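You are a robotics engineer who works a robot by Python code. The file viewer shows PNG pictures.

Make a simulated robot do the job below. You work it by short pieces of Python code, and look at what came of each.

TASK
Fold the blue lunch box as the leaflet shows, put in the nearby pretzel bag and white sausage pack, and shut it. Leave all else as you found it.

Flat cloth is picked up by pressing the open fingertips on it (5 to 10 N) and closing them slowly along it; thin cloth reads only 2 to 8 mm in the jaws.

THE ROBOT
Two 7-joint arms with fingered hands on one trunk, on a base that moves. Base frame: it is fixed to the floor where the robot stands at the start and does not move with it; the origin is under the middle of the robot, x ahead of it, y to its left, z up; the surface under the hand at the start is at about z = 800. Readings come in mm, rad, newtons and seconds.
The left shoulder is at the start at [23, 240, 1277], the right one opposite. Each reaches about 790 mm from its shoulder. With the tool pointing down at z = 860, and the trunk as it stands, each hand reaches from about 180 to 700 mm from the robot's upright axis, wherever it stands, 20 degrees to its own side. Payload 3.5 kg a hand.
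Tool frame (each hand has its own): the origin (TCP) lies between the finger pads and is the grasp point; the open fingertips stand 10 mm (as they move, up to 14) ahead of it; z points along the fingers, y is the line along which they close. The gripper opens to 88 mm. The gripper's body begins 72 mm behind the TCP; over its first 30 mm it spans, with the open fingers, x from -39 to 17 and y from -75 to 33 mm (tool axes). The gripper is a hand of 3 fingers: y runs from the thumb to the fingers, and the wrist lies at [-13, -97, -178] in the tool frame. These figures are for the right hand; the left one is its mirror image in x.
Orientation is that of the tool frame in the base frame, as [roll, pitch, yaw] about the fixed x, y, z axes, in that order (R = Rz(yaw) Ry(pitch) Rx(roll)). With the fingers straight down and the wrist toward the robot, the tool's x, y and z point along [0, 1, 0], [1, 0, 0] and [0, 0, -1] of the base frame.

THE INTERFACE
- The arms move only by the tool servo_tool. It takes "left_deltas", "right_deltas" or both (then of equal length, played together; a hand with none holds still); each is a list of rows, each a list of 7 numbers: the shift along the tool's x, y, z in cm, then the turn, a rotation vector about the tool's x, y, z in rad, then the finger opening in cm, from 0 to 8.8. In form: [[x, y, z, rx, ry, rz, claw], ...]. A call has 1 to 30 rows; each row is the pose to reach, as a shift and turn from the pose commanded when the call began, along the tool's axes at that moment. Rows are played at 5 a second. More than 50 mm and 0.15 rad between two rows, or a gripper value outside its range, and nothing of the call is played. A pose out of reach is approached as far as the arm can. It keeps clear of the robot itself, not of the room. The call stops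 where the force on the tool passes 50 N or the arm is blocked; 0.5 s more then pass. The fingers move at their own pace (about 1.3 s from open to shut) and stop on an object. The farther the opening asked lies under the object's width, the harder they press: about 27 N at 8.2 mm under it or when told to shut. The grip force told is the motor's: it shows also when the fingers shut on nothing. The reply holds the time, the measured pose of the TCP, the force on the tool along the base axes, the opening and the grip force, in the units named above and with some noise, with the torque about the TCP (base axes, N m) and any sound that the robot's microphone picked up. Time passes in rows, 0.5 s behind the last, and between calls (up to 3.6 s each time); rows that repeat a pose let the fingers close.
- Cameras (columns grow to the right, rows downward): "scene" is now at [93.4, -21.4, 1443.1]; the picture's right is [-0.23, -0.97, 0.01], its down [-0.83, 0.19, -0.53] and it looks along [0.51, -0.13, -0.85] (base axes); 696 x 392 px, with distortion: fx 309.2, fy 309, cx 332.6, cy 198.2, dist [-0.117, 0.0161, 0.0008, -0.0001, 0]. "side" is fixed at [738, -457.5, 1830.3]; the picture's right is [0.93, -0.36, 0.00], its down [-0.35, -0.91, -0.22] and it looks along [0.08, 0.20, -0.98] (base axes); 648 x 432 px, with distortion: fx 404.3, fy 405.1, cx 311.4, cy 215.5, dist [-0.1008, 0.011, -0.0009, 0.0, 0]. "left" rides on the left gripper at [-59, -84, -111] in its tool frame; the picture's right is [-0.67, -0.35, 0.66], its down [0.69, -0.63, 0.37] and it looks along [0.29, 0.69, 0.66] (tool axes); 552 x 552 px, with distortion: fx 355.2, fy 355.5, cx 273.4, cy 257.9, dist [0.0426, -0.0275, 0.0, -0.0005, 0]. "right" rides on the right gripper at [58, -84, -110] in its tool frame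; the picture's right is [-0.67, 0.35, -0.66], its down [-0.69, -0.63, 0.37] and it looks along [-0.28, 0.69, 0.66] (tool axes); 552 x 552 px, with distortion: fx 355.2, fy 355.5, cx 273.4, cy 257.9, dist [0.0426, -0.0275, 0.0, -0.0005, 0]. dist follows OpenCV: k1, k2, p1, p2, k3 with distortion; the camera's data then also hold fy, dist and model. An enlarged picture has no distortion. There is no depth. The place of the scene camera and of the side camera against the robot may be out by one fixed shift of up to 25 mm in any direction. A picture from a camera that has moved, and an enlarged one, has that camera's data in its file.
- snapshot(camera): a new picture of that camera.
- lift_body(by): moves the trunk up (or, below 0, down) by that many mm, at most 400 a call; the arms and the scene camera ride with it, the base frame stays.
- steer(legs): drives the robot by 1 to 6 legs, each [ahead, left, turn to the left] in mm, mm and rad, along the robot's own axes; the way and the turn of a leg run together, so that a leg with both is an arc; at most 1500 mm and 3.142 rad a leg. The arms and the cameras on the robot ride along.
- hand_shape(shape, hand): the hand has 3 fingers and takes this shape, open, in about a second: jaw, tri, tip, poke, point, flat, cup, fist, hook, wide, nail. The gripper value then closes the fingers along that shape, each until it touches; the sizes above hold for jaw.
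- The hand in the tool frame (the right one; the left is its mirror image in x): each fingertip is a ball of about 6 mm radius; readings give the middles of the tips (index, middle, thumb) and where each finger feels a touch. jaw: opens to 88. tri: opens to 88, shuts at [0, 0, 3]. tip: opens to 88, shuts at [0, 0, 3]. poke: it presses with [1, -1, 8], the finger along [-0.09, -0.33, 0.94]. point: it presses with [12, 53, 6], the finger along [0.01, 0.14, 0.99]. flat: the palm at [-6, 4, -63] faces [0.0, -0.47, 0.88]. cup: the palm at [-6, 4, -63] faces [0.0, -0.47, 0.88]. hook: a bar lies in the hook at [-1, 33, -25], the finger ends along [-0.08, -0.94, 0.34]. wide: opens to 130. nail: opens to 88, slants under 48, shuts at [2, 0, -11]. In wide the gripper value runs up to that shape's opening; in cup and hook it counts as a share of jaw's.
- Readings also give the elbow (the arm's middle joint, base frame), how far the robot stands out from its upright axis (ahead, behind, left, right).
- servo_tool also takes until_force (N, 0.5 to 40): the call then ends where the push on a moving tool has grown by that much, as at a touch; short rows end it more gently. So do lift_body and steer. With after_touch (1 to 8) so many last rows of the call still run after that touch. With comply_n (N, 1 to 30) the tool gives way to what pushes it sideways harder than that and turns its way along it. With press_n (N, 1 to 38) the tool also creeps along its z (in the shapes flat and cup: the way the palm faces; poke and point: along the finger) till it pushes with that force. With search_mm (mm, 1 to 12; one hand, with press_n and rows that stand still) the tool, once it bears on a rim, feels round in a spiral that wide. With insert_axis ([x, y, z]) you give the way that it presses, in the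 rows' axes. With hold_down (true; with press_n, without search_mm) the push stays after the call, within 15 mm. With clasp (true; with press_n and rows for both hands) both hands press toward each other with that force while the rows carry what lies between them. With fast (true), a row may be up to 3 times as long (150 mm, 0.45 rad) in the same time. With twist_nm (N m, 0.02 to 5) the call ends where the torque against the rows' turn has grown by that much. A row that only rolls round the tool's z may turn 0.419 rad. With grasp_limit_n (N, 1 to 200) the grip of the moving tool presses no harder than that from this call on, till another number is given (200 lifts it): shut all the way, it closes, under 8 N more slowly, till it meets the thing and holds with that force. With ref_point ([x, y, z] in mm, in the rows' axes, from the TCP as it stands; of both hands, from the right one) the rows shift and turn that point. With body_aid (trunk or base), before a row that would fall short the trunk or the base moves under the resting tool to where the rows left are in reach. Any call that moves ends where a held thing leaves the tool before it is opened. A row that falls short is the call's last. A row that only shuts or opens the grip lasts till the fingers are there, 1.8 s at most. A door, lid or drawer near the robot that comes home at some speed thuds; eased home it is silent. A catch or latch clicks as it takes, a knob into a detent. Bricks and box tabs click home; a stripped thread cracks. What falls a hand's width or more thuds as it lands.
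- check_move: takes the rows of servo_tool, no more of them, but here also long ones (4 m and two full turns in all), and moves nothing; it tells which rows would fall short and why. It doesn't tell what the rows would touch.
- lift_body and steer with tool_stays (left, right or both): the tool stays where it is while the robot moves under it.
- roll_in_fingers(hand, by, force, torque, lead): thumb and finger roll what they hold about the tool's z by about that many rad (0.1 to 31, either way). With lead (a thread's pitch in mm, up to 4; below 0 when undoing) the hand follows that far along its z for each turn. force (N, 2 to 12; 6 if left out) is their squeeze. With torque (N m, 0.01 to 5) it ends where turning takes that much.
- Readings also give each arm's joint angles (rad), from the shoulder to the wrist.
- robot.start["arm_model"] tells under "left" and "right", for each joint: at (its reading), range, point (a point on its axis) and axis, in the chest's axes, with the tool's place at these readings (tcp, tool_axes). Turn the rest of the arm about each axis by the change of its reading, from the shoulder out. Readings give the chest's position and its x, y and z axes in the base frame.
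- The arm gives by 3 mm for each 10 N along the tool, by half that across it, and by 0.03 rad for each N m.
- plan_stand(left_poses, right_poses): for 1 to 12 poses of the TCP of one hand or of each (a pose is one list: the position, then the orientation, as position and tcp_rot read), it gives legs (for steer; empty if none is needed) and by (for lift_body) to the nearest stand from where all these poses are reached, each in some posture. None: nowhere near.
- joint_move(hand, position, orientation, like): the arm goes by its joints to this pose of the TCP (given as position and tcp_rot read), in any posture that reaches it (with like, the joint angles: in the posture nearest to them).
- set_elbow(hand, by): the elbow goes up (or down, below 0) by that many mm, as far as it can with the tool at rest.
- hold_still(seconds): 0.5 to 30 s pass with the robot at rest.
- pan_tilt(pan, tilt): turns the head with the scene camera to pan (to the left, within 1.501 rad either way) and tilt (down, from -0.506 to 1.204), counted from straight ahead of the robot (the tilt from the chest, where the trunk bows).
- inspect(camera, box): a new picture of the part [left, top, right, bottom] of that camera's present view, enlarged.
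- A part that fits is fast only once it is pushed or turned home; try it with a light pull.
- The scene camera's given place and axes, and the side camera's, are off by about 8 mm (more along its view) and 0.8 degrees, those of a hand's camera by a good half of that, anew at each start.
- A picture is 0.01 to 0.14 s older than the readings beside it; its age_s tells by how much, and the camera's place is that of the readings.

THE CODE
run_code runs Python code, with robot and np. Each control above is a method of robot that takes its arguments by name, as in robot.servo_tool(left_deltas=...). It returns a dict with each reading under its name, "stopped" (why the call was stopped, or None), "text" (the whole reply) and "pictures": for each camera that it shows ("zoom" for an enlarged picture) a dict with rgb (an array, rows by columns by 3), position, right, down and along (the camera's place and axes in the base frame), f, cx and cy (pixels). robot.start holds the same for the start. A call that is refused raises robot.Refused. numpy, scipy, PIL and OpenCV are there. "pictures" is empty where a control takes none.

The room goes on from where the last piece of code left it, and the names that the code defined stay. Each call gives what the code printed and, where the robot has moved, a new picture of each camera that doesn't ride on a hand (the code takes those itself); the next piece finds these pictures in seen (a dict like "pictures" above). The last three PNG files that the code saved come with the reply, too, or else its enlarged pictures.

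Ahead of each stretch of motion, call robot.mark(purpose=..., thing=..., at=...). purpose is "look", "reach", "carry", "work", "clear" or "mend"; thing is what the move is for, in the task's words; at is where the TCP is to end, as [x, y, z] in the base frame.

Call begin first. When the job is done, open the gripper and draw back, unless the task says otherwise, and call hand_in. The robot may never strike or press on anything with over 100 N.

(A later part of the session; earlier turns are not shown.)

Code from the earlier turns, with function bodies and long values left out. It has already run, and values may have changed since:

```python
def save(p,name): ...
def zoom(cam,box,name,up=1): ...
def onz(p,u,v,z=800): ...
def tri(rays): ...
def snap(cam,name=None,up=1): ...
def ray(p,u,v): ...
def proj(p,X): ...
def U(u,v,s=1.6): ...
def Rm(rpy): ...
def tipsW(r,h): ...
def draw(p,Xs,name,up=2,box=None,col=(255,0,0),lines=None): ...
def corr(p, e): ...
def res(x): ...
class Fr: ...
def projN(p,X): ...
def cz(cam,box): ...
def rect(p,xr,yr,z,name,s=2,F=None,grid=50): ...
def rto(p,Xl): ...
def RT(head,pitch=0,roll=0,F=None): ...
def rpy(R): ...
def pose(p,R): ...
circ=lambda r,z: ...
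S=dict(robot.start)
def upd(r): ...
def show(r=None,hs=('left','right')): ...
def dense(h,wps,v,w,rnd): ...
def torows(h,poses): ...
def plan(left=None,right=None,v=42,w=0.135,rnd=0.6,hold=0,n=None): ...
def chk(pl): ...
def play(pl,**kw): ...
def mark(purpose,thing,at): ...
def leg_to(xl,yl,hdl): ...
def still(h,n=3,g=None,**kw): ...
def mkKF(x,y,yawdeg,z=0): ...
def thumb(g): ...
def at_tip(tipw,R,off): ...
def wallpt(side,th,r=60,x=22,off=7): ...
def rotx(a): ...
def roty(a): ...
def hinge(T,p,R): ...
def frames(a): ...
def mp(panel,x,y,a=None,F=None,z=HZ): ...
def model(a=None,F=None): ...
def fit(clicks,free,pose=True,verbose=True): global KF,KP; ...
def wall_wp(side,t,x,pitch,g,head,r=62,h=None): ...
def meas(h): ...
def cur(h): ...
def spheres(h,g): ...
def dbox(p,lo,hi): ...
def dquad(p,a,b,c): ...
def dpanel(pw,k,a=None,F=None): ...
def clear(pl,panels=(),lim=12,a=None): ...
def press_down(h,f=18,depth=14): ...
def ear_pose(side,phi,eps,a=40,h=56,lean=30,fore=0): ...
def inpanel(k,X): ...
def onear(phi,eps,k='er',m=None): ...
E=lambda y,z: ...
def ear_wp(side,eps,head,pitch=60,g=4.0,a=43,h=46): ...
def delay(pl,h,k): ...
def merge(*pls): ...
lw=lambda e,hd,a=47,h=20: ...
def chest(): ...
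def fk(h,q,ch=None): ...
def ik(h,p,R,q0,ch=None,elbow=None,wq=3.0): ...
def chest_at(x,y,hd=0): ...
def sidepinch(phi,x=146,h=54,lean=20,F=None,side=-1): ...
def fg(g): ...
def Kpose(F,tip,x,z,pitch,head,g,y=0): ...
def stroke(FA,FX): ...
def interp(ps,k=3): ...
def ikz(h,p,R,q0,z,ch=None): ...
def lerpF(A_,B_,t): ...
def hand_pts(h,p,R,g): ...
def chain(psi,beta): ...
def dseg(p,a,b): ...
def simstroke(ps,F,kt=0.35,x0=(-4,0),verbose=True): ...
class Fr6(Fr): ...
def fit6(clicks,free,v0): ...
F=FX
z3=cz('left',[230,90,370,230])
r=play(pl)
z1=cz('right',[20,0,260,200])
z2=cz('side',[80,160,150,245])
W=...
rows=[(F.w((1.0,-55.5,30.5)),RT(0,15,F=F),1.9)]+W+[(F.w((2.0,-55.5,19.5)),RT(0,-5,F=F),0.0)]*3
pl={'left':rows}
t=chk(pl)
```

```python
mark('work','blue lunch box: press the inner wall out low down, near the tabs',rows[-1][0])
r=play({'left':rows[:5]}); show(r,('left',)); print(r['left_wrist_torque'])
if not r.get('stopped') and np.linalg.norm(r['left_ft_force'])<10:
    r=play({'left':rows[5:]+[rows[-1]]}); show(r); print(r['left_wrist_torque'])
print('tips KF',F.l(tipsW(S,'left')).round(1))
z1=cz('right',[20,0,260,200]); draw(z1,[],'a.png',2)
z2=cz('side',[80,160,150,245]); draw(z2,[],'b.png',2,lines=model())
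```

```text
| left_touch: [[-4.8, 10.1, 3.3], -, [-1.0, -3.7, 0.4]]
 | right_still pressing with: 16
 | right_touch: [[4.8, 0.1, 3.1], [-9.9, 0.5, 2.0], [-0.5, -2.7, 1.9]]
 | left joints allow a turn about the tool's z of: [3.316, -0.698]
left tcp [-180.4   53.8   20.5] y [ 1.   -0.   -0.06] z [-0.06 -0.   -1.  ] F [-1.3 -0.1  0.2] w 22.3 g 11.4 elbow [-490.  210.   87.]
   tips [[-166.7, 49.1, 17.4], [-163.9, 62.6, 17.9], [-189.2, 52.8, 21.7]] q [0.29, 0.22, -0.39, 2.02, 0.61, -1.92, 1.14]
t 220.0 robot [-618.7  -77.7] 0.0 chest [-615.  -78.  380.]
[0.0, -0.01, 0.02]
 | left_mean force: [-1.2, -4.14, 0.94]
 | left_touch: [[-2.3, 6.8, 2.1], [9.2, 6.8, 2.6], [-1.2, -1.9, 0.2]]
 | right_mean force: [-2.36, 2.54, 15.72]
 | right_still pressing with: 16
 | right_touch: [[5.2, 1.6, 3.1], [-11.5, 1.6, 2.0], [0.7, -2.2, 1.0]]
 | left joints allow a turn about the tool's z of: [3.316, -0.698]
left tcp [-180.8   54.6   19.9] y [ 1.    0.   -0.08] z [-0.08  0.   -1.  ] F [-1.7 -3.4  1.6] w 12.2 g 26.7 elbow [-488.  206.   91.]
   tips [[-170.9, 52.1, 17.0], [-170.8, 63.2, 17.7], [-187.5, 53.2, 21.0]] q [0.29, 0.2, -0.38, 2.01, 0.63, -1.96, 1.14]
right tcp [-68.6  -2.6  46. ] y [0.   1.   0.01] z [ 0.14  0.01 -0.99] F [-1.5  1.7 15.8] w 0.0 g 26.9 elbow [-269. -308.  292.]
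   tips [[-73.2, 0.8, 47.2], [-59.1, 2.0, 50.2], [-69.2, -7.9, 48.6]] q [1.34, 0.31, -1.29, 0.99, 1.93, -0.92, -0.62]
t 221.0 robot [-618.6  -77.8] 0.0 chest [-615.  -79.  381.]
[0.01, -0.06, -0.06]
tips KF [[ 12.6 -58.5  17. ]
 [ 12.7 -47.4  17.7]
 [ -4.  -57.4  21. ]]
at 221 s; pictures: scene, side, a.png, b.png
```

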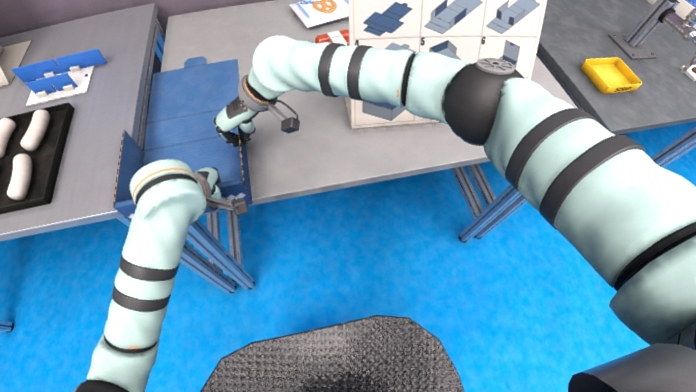

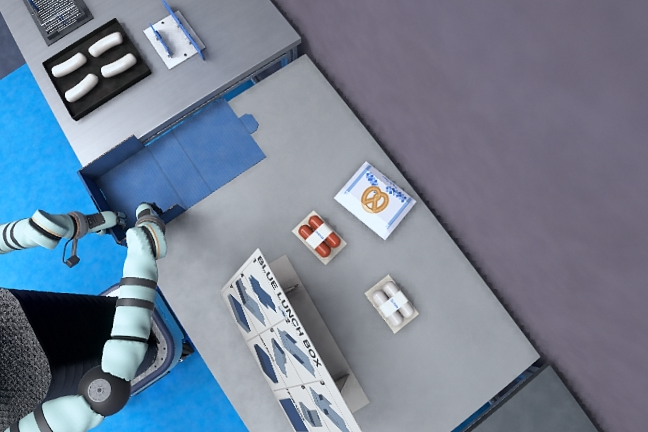

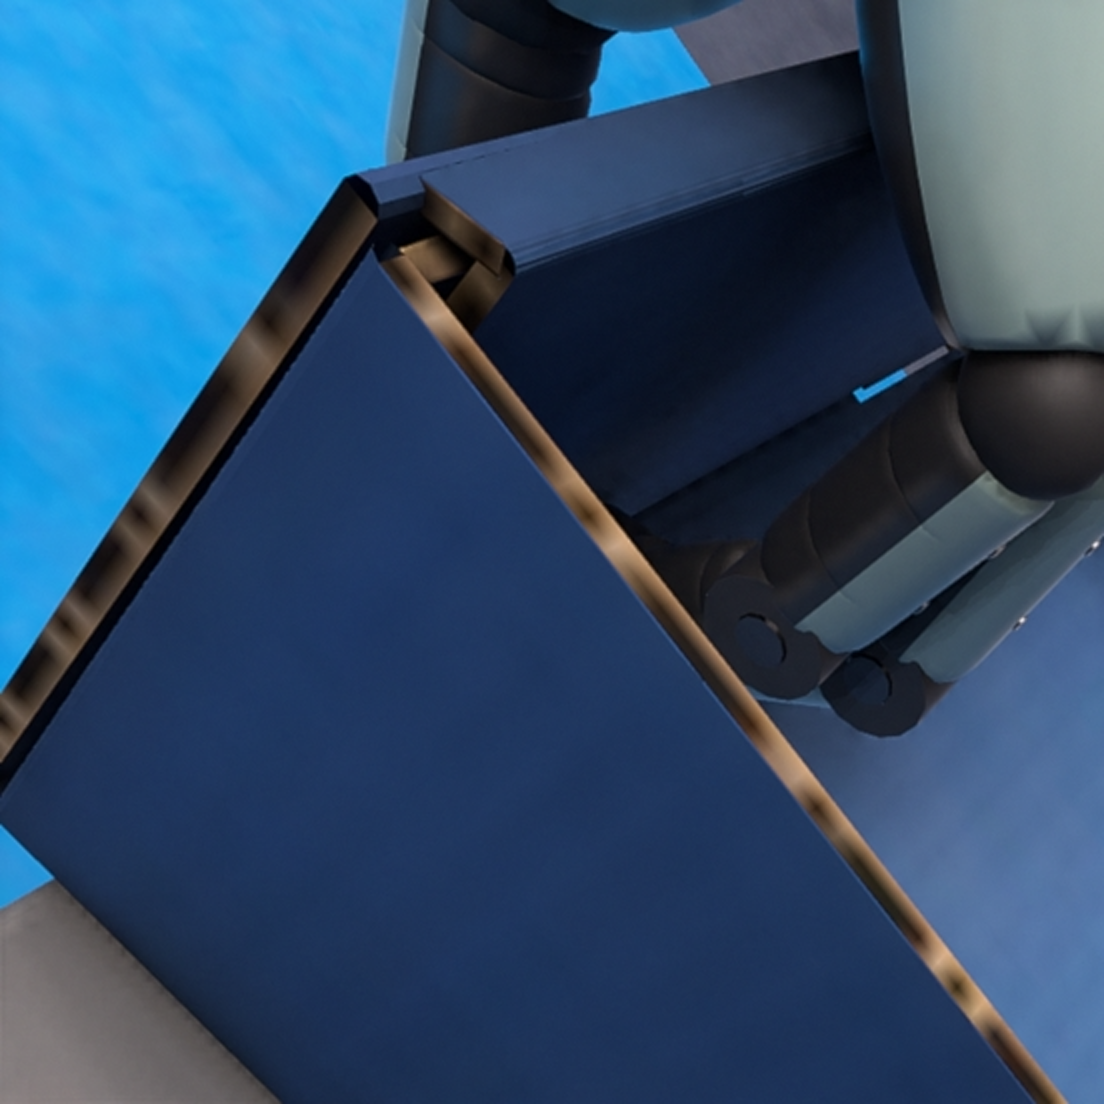

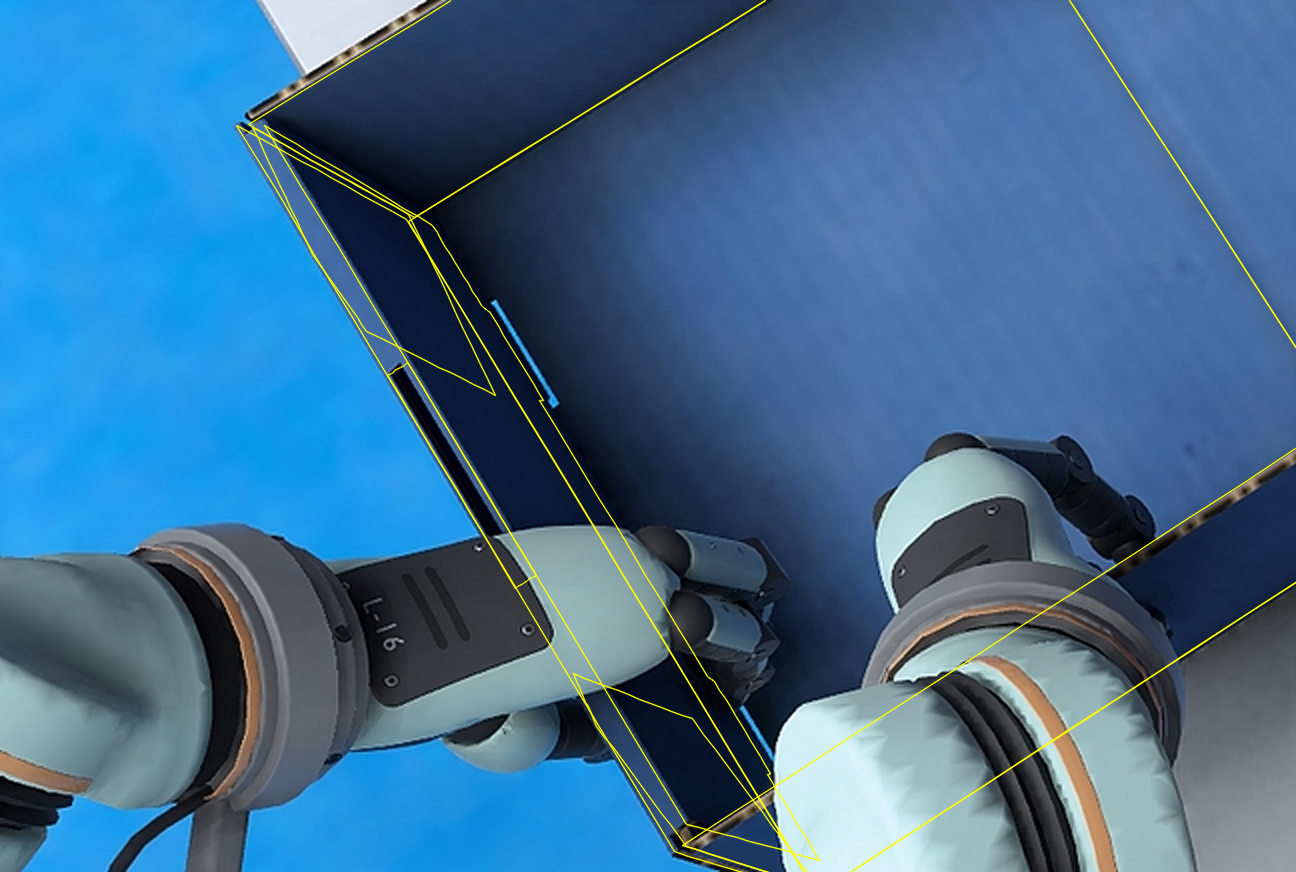

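```python
p,R=cur('left')
rows=[(p+np.array([0,0,-d]),R,0.0) for d in (1.5,3,4.5,6,7.5,9,10.5,12)]
mark('work','blue lunch box: press the top of the inner wall down so the tabs drop in',rows[-1][0])
r=play({'left':rows},until_force=16); show(r); print(r['left_wrist_torque'])
print('tips KF',F.l(tipsW(S,'left')).round(1))
z1=cz('right',[20,0,260,200]); draw(z1,[],'a.png',2)
z2=cz('side',[80,160,150,245]); draw(z2,[],'b.png',2)
```

```text
STOPPED: stopped in row 6 (left hand): the force on the tool changed by as much as was asked; the commanded pose now lies on the row's line, as far along as the tool got
 | left_touch: [[-0.9, 7.0, 2.1], [8.9, 7.3, 2.3], [-0.7, -2.9, 0.1]]
 | right_still pressing with: 16
 | right_touch: [[4.8, 1.4, 3.4], [-11.1, 0.7, 2.3], [-0.3, -2.0, 1.6]]
 | left joints allow a turn about the tool's z of: [3.316, -0.698]
 | stopped in row 6 (left hand): the force on the tool changed by as much as was asked; the commanded pose now lies on the row's line, as far along as the tool got
left tcp [-181.8   54.2   18.4] y [ 1.    0.   -0.08] z [-0.08 -0.   -1.  ] F [-1.  -2.9  2.8] w 12.0 g 27.3 elbow [-487.  206.   89.]
   tips [[-171.9, 53.1, 16.6], [-172.5, 63.0, 17.4], [-188.3, 53.6, 20.2]] q [0.3, 0.2, -0.38, 2.01, 0.63, -1.95, 1.14]
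right tcp [-68.4  -2.7  46.1] y [0.   1.   0.01] z [ 0.14  0.01 -0.99] F [-2.2  2.6 14.9] w 0.0 g 27.5 elbow [-269. -308.  292.]
   tips [[-73.2, 0.8, 47.1], [-58.3, 2.0, 50.3], [-69.2, -7.9, 48.5]] q [1.34, 0.3, -1.29, 0.99, 1.93, -0.92, -0.62]
t 222.8 robot [-618.6  -77.8] 0.0 chest [-615.  -79.  380.]
[0.01, -0.05, -0.06]
tips KF [[ 11.6 -57.5  16.6]
 [ 11.  -47.6  17.4]
 [ -4.8 -57.   20.2]]
at 223 s; pictures: scene, side, a.png, b.png
```

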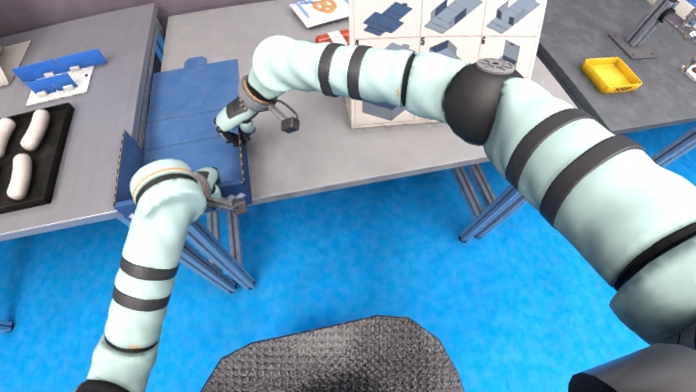

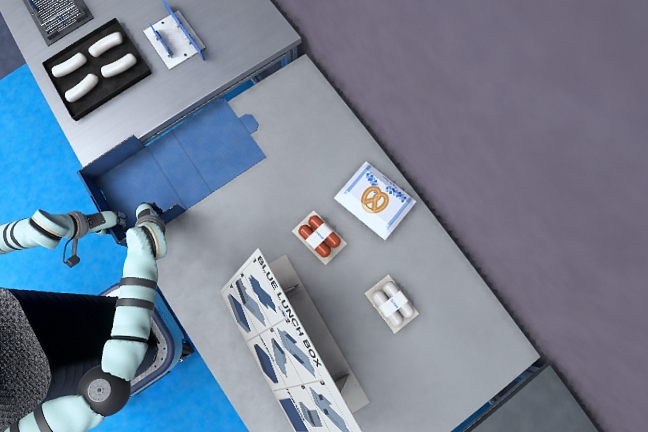

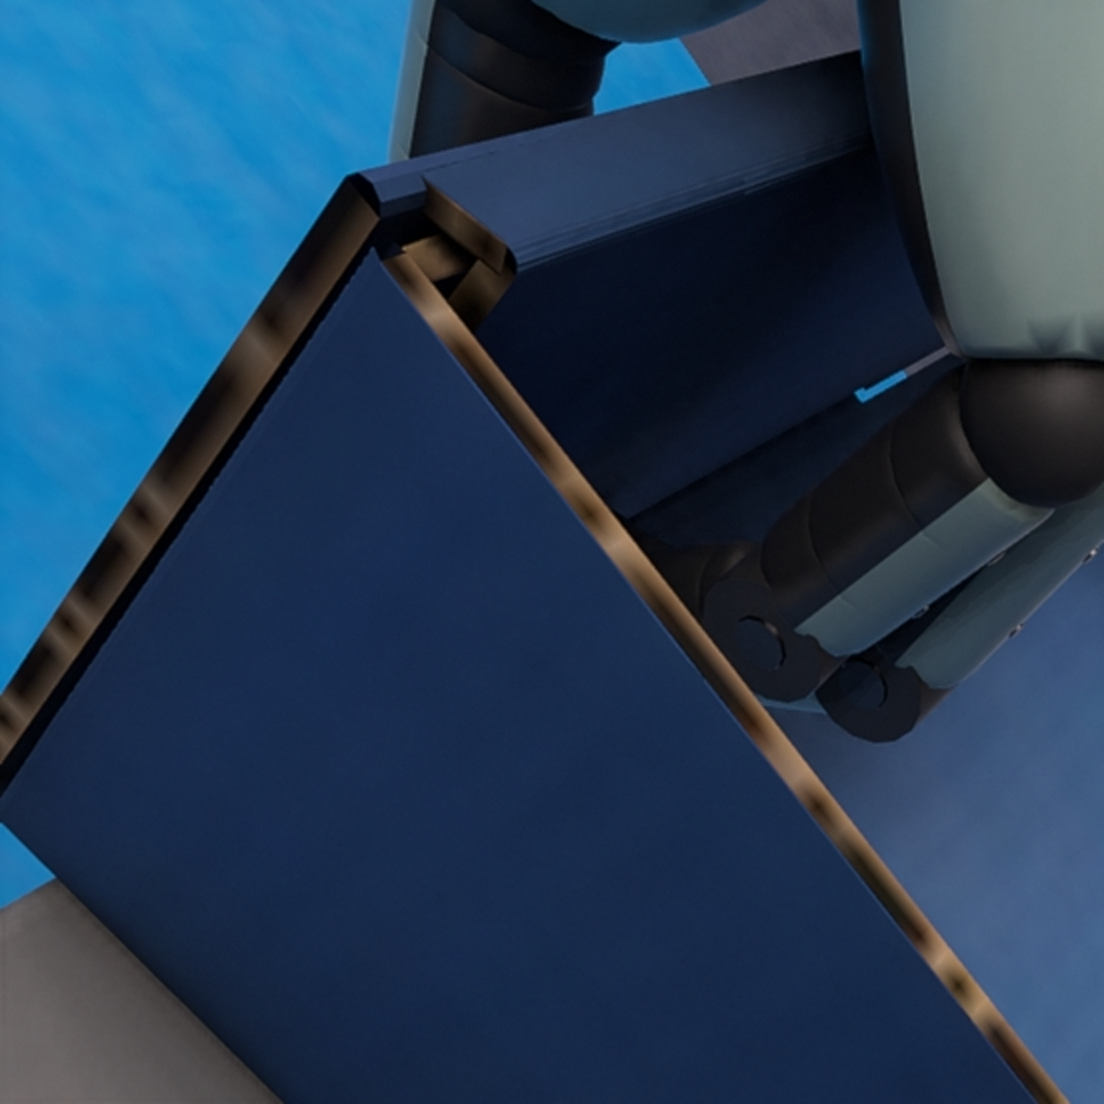

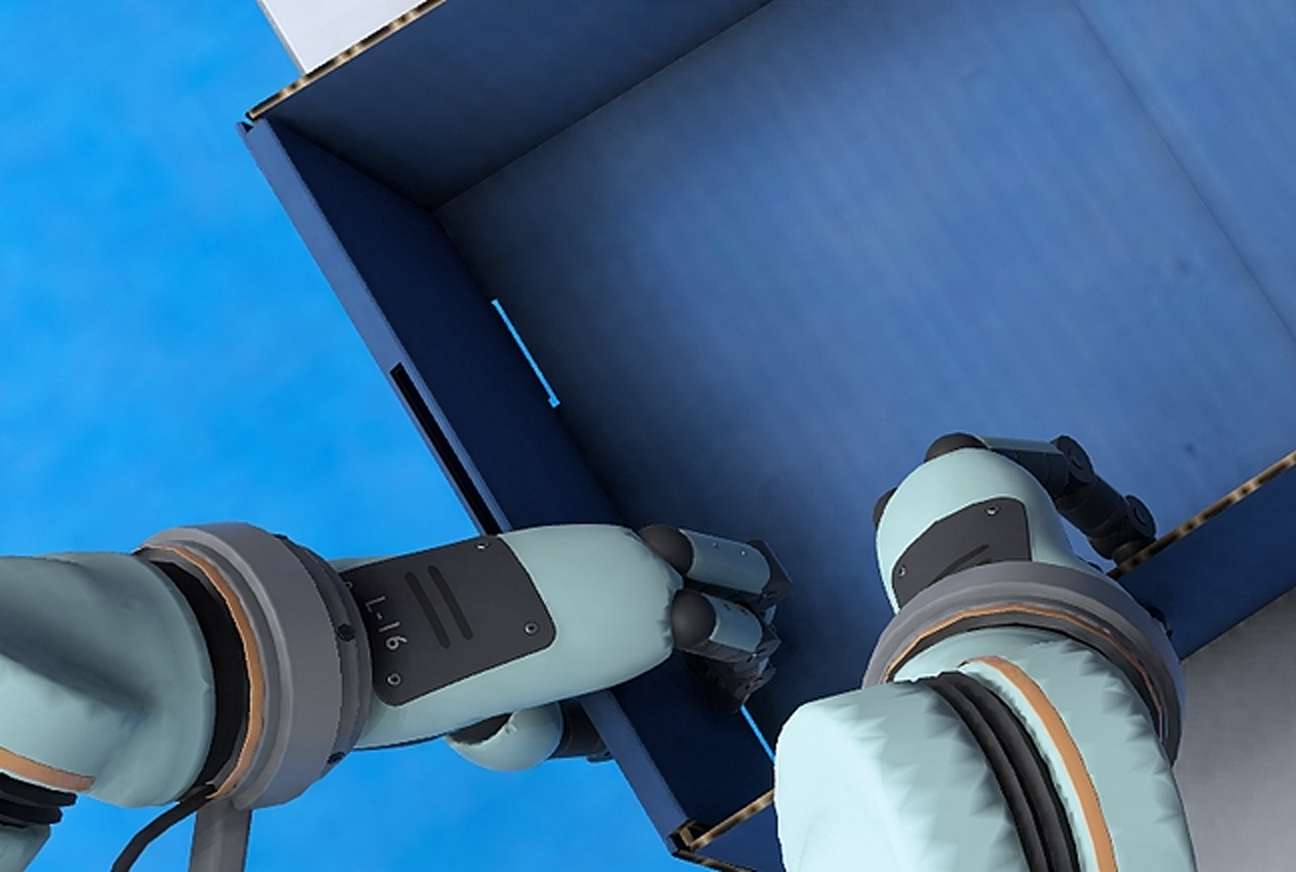

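```python
print([k for k in S.keys()])
z1=cz('right',[185,55,245,115]); 
im=np.asarray(z1['rgb']).astype(float); im=(np.clip(im/110,0,1)**0.7*255).astype(np.uint8)
z1b=dict(z1); z1b['rgb']=im
draw(z1b,[],'a.png',2)
L=[[F.w(q) for q in [(2.5,44,1.7),(7.5,44,1.7),(7.5,80,1.7),(2.5,80,1.7),(2.5,44,1.7)]]]
draw(z1b,[],'b.png',2,lines=L+model())
z3=cz('right',[95,20,155,80]); im=np.asarray(z3['rgb']).astype(float); z3['rgb']=(np.clip(im/180,0,1)**0.7*255).astype(np.uint8)
draw(z3,[],'c.png',2,lines=[[F.w((x,-108.5,z)) for x,z in [(-1.5,60),(-1.5,79.7),(4.2,79.7),(4.2,60)]]]+model()[-2:-1])
```

```text
['stopped', 'text', 'time_s', 'left_position', 'left_tcp_rot', 'left_ft_force', 'left_wrist_torque', 'left_width', 'left_grasp_force', 'left_shape', 'left_fingertips', 'left_joint angles', 'left_elbow', 'right_position', 'right_tcp_rot', 'right_ft_force', 'right_wrist_torque', 'right_width', 'right_grasp_force', 'right_shape', 'right_fingertips', 'right_joint angles', 'right_elbow', 'trunk travel left (down, up)', 'robot x, y, heading', 'stands out', 'chest position', 'chest axes', 'head pan, tilt', 'pictures', 'arm_model', "left joints allow a turn about the tool's z of", "right joints allow a turn about the tool's z of", 'stopped in row 6 (right hand)', 'left_mean force', 'right_mean force', 'right_still pressing with', 'right_touch', 'left_touch', 'stopped in row 5 (right hand)', 'stopped in row 3 (right hand)', 'stopped in row 4 (left hand)', 'left_still pressing with', 'stopped in row 11 (right hand)', 'left hand out of reach, approached as far as the arm can', 'right hand out of reach, approached as far as the arm can', 'stopped in row 4 (right hand)', 'stopped in row 10 (left hand)', 'stopped in row 6 (left hand)']
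at 223 s; pictures: a.png, b.png, c.png
```

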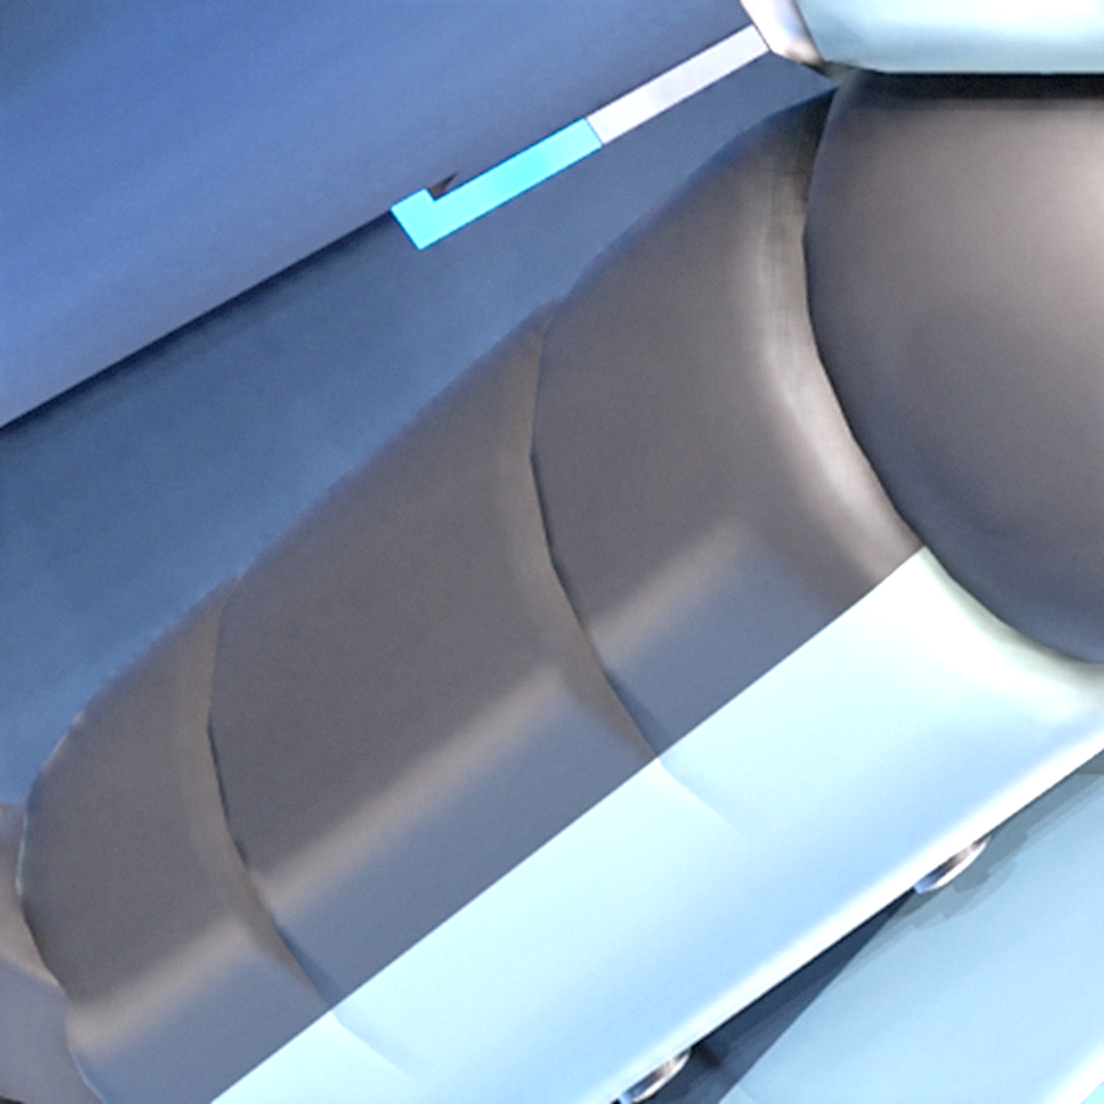

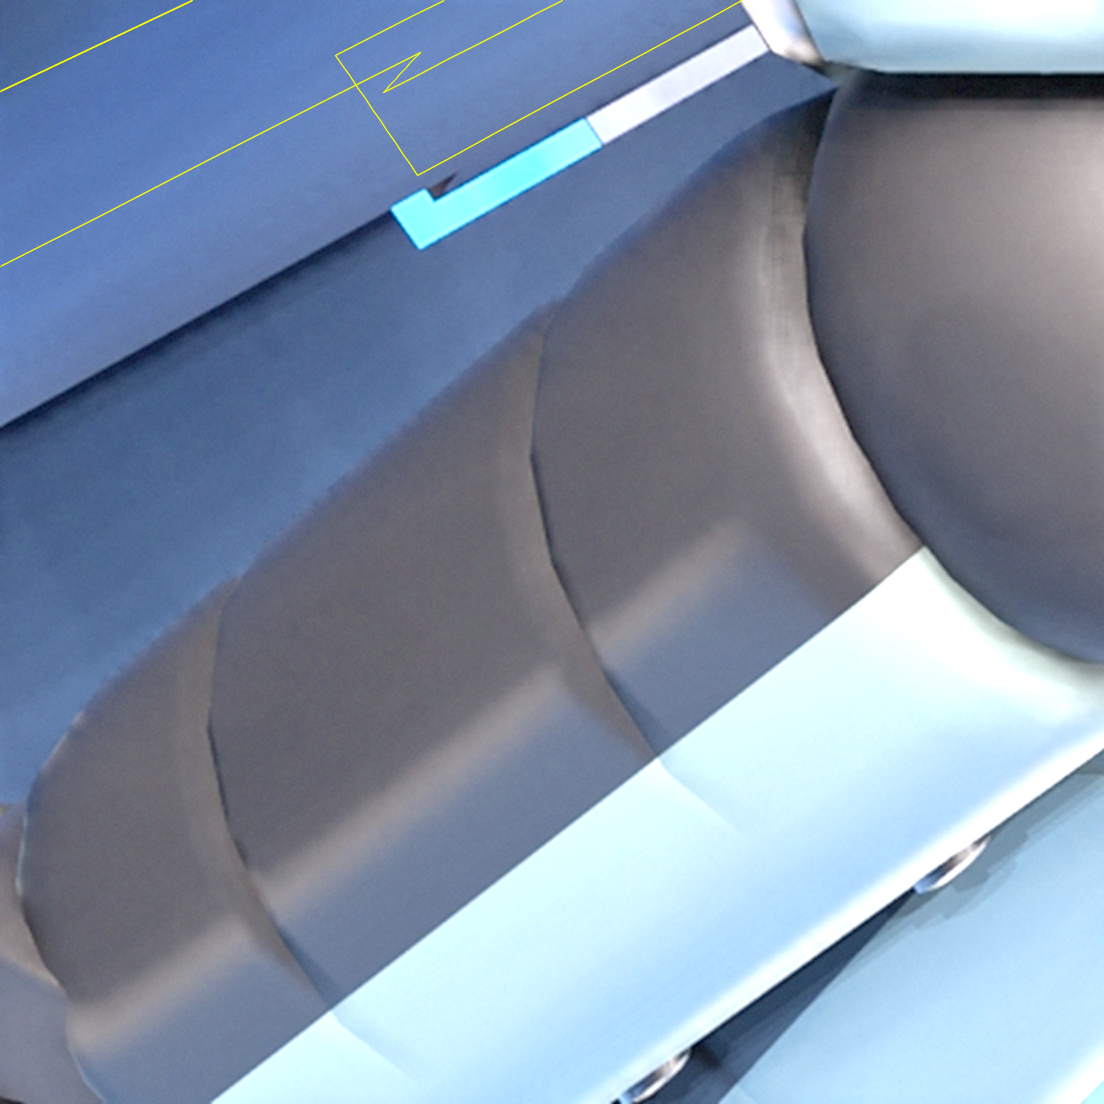

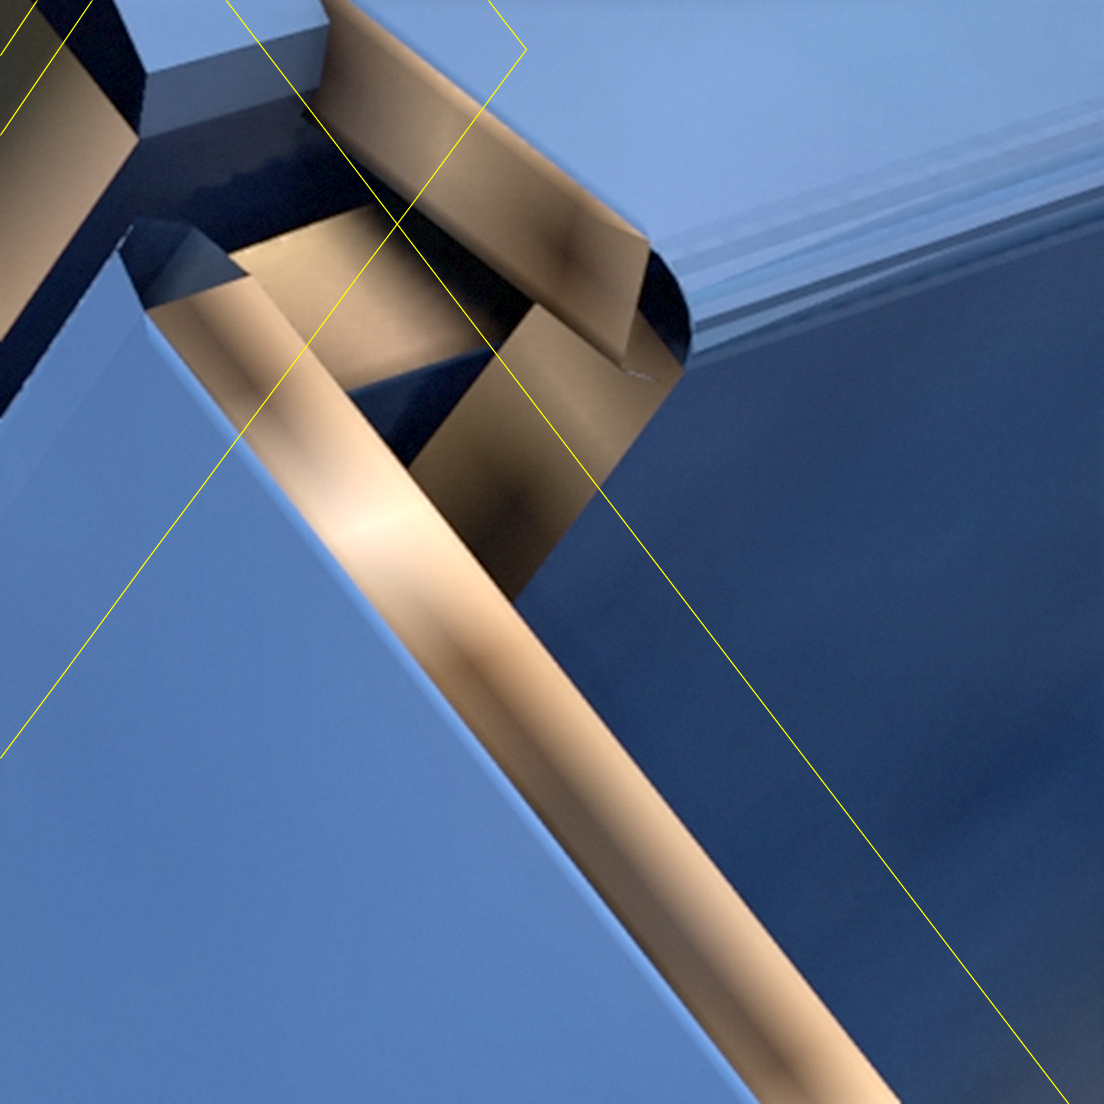

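```python
mark('work','blue lunch box: press the top of the inner wall down so the tabs drop in',cur('left')[0]+[0,0,-5])
r=still('left',7,g=0.0,grasp_limit_n=8,press_n=26); print(r['text'])
print('tips KF',F.l(tipsW(S,'left')).round(1))
def bright(z,top=120,gam=0.7):
    z=dict(z); z['rgb']=(np.clip(np.asarray(z['rgb']).astype(float)/top,0,1)**gam*255).astype(np.uint8); return z
z1=bright(cz('right',[90,10,250,140]),150); draw(z1,[],'a.png',2)
z2=cz('side',[80,160,150,245]); draw(z2,[],'b.png',2)
```

```text
time_s: 224.6
left_position: [337.5, -77.4, 811.2]
left_tcp_rot: [-3.067, 0.001, 1.816]
left_ft_force: [4.1, 1.1, 24.2]
left_mean force: [3.17, 0.18, 17.09]
left_wrist_torque: [-0.05, -0.13, 0.08]
left_width: 14.7
left_grasp_force: 8.0
left_shape: jaw
left_fingertips: [[-4.8, 10.5, 1.7], [8.4, 10.7, 0.9], [-1.2, -8.1, 1.2]]
left_touch: [[-6.2, 8.0, 6.7], [6.8, 6.6, 5.1], [0.0, -4.1, 0.9]]
left_joint angles: [0.283, 0.218, -0.396, 1.988, 0.599, -1.888, 1.129]
left_elbow: [0.4, 0.7, 891.8]
right_position: [459.4, -107.3, 851.6]
right_tcp_rot: [3.135, 0.145, -2.904]
right_ft_force: [-0.4, 3.0, 16.6]
right_mean force: [-1.59, 2.48, 14.97]
right_still pressing with: 16
right_wrist_torque: [0.05, -0.03, -0.01]
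right_width: 0.0
right_grasp_force: 27.5
right_shape: jaw
right_fingertips: [[4.6, 3.1, 2.9], [-9.8, 4.1, 1.5], [0.4, -5.6, 2.0]]
right_touch: [[5.3, 1.4, 2.7], [-9.5, 1.3, 1.9], [-0.7, -1.8, 1.7]]
right_joint angles: [1.335, 0.304, -1.285, 0.988, 1.934, -0.916, -0.623]
right_elbow: [338.6, -451.6, 1092.7]
left joints allow a turn about the tool's z of: [3.142, -0.698]
trunk travel left (down, up): [-258.0, 197.0]
robot x, y, heading: [-56.0, -311.6, 0.241]
stands out: [589.0, 252.0, 353.0, 311.0]
chest position: [-53.4, -311.3, 1181.7]
chest axes: [[0.9663, 0.2359, -0.1028], [-0.2371, 0.9715, 0.0001], [0.0999, 0.0243, 0.9947]]
head pan, tilt: [-0.23, 0.983]
tips KF [[ 13.3 -59.6   7.7]
 [ 13.5 -46.4   8.5]
 [ -5.2 -56.    9.6]]
at 225 s; pictures: scene, side, a.png, b.png
```

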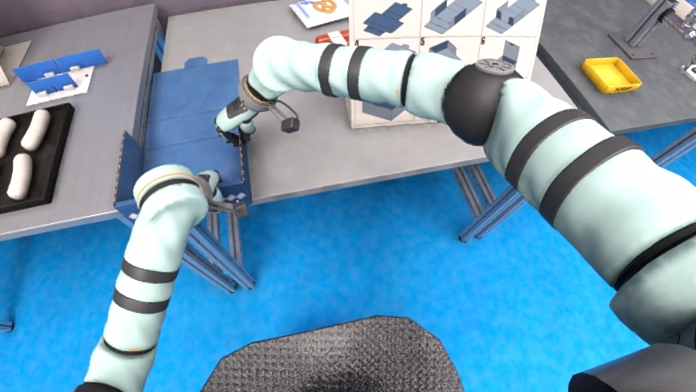

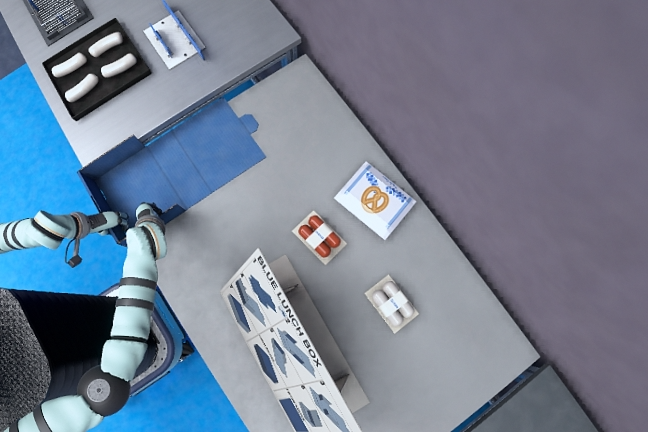

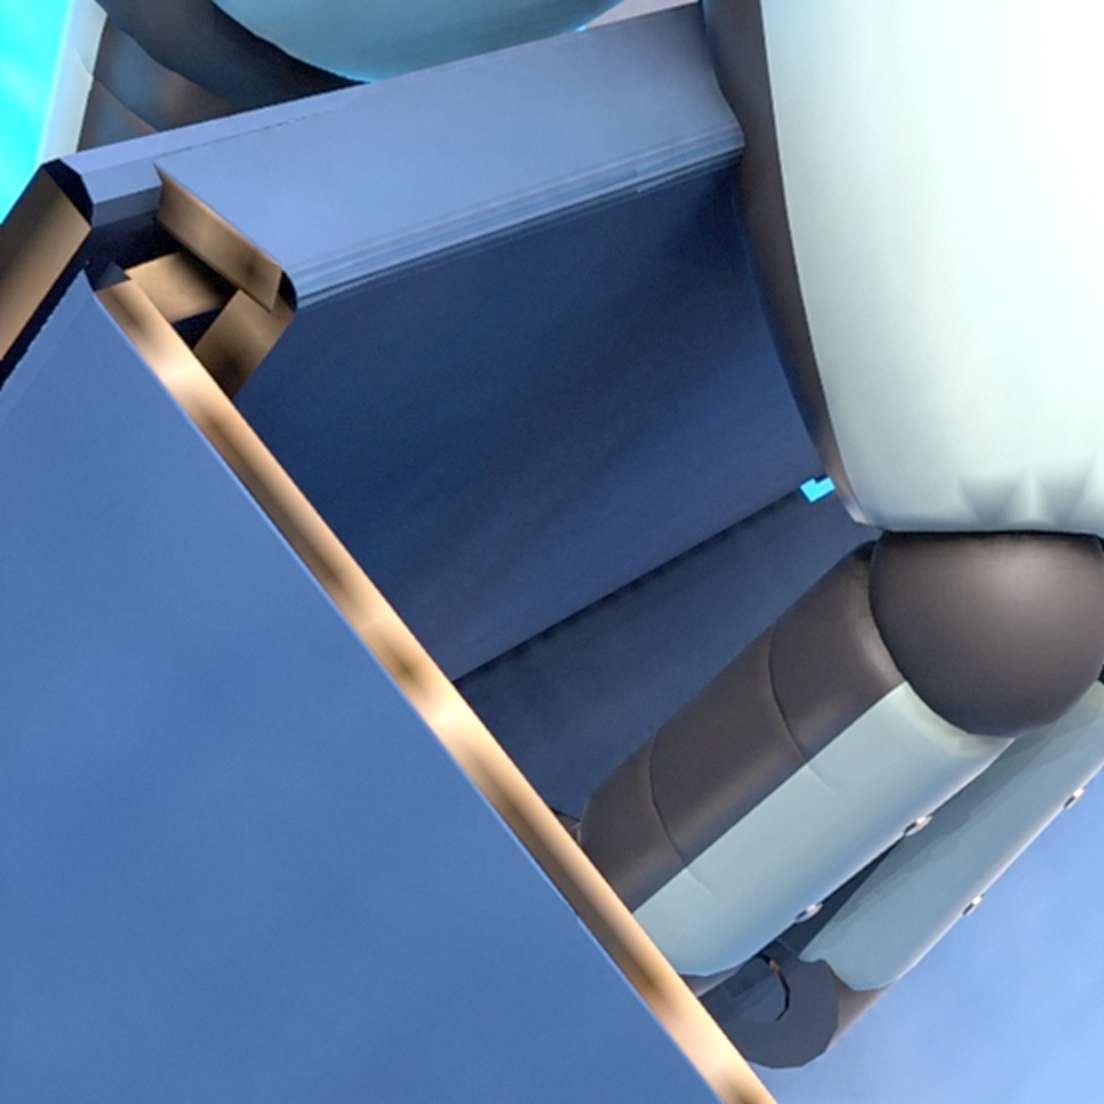

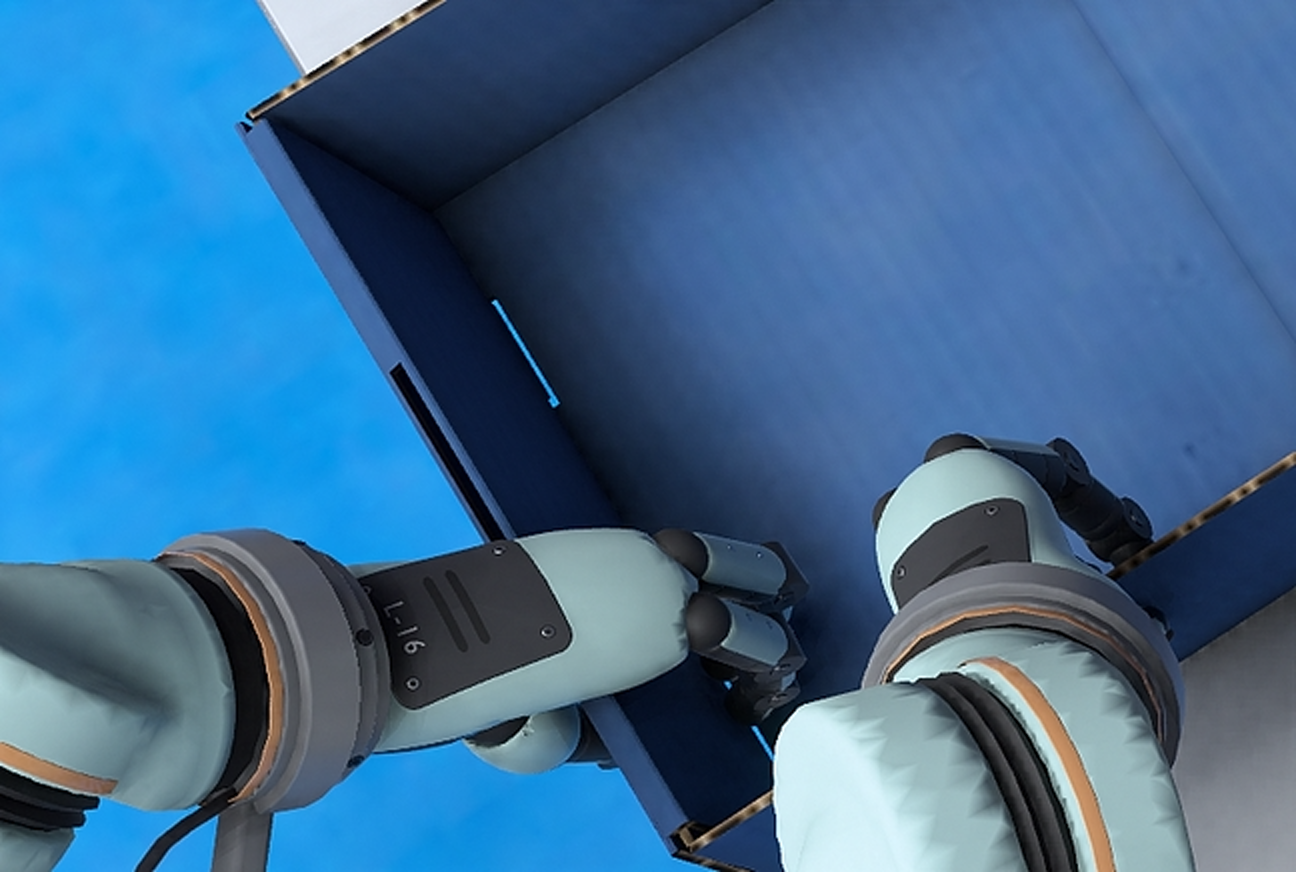

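```python
z3=bright(cz('right',[95,20,155,80]),180); draw(z3,[],'a.png',2)
z1=bright(cz('right',[185,55,245,115]),110); draw(z1,[],'b.png',2)
z2=bright(cz('side',[78,160,108,182]),160); draw(z2,[],'c.png',2,lines=model())
```

```text
at 225 s; pictures: a.png, b.png, c.png
```

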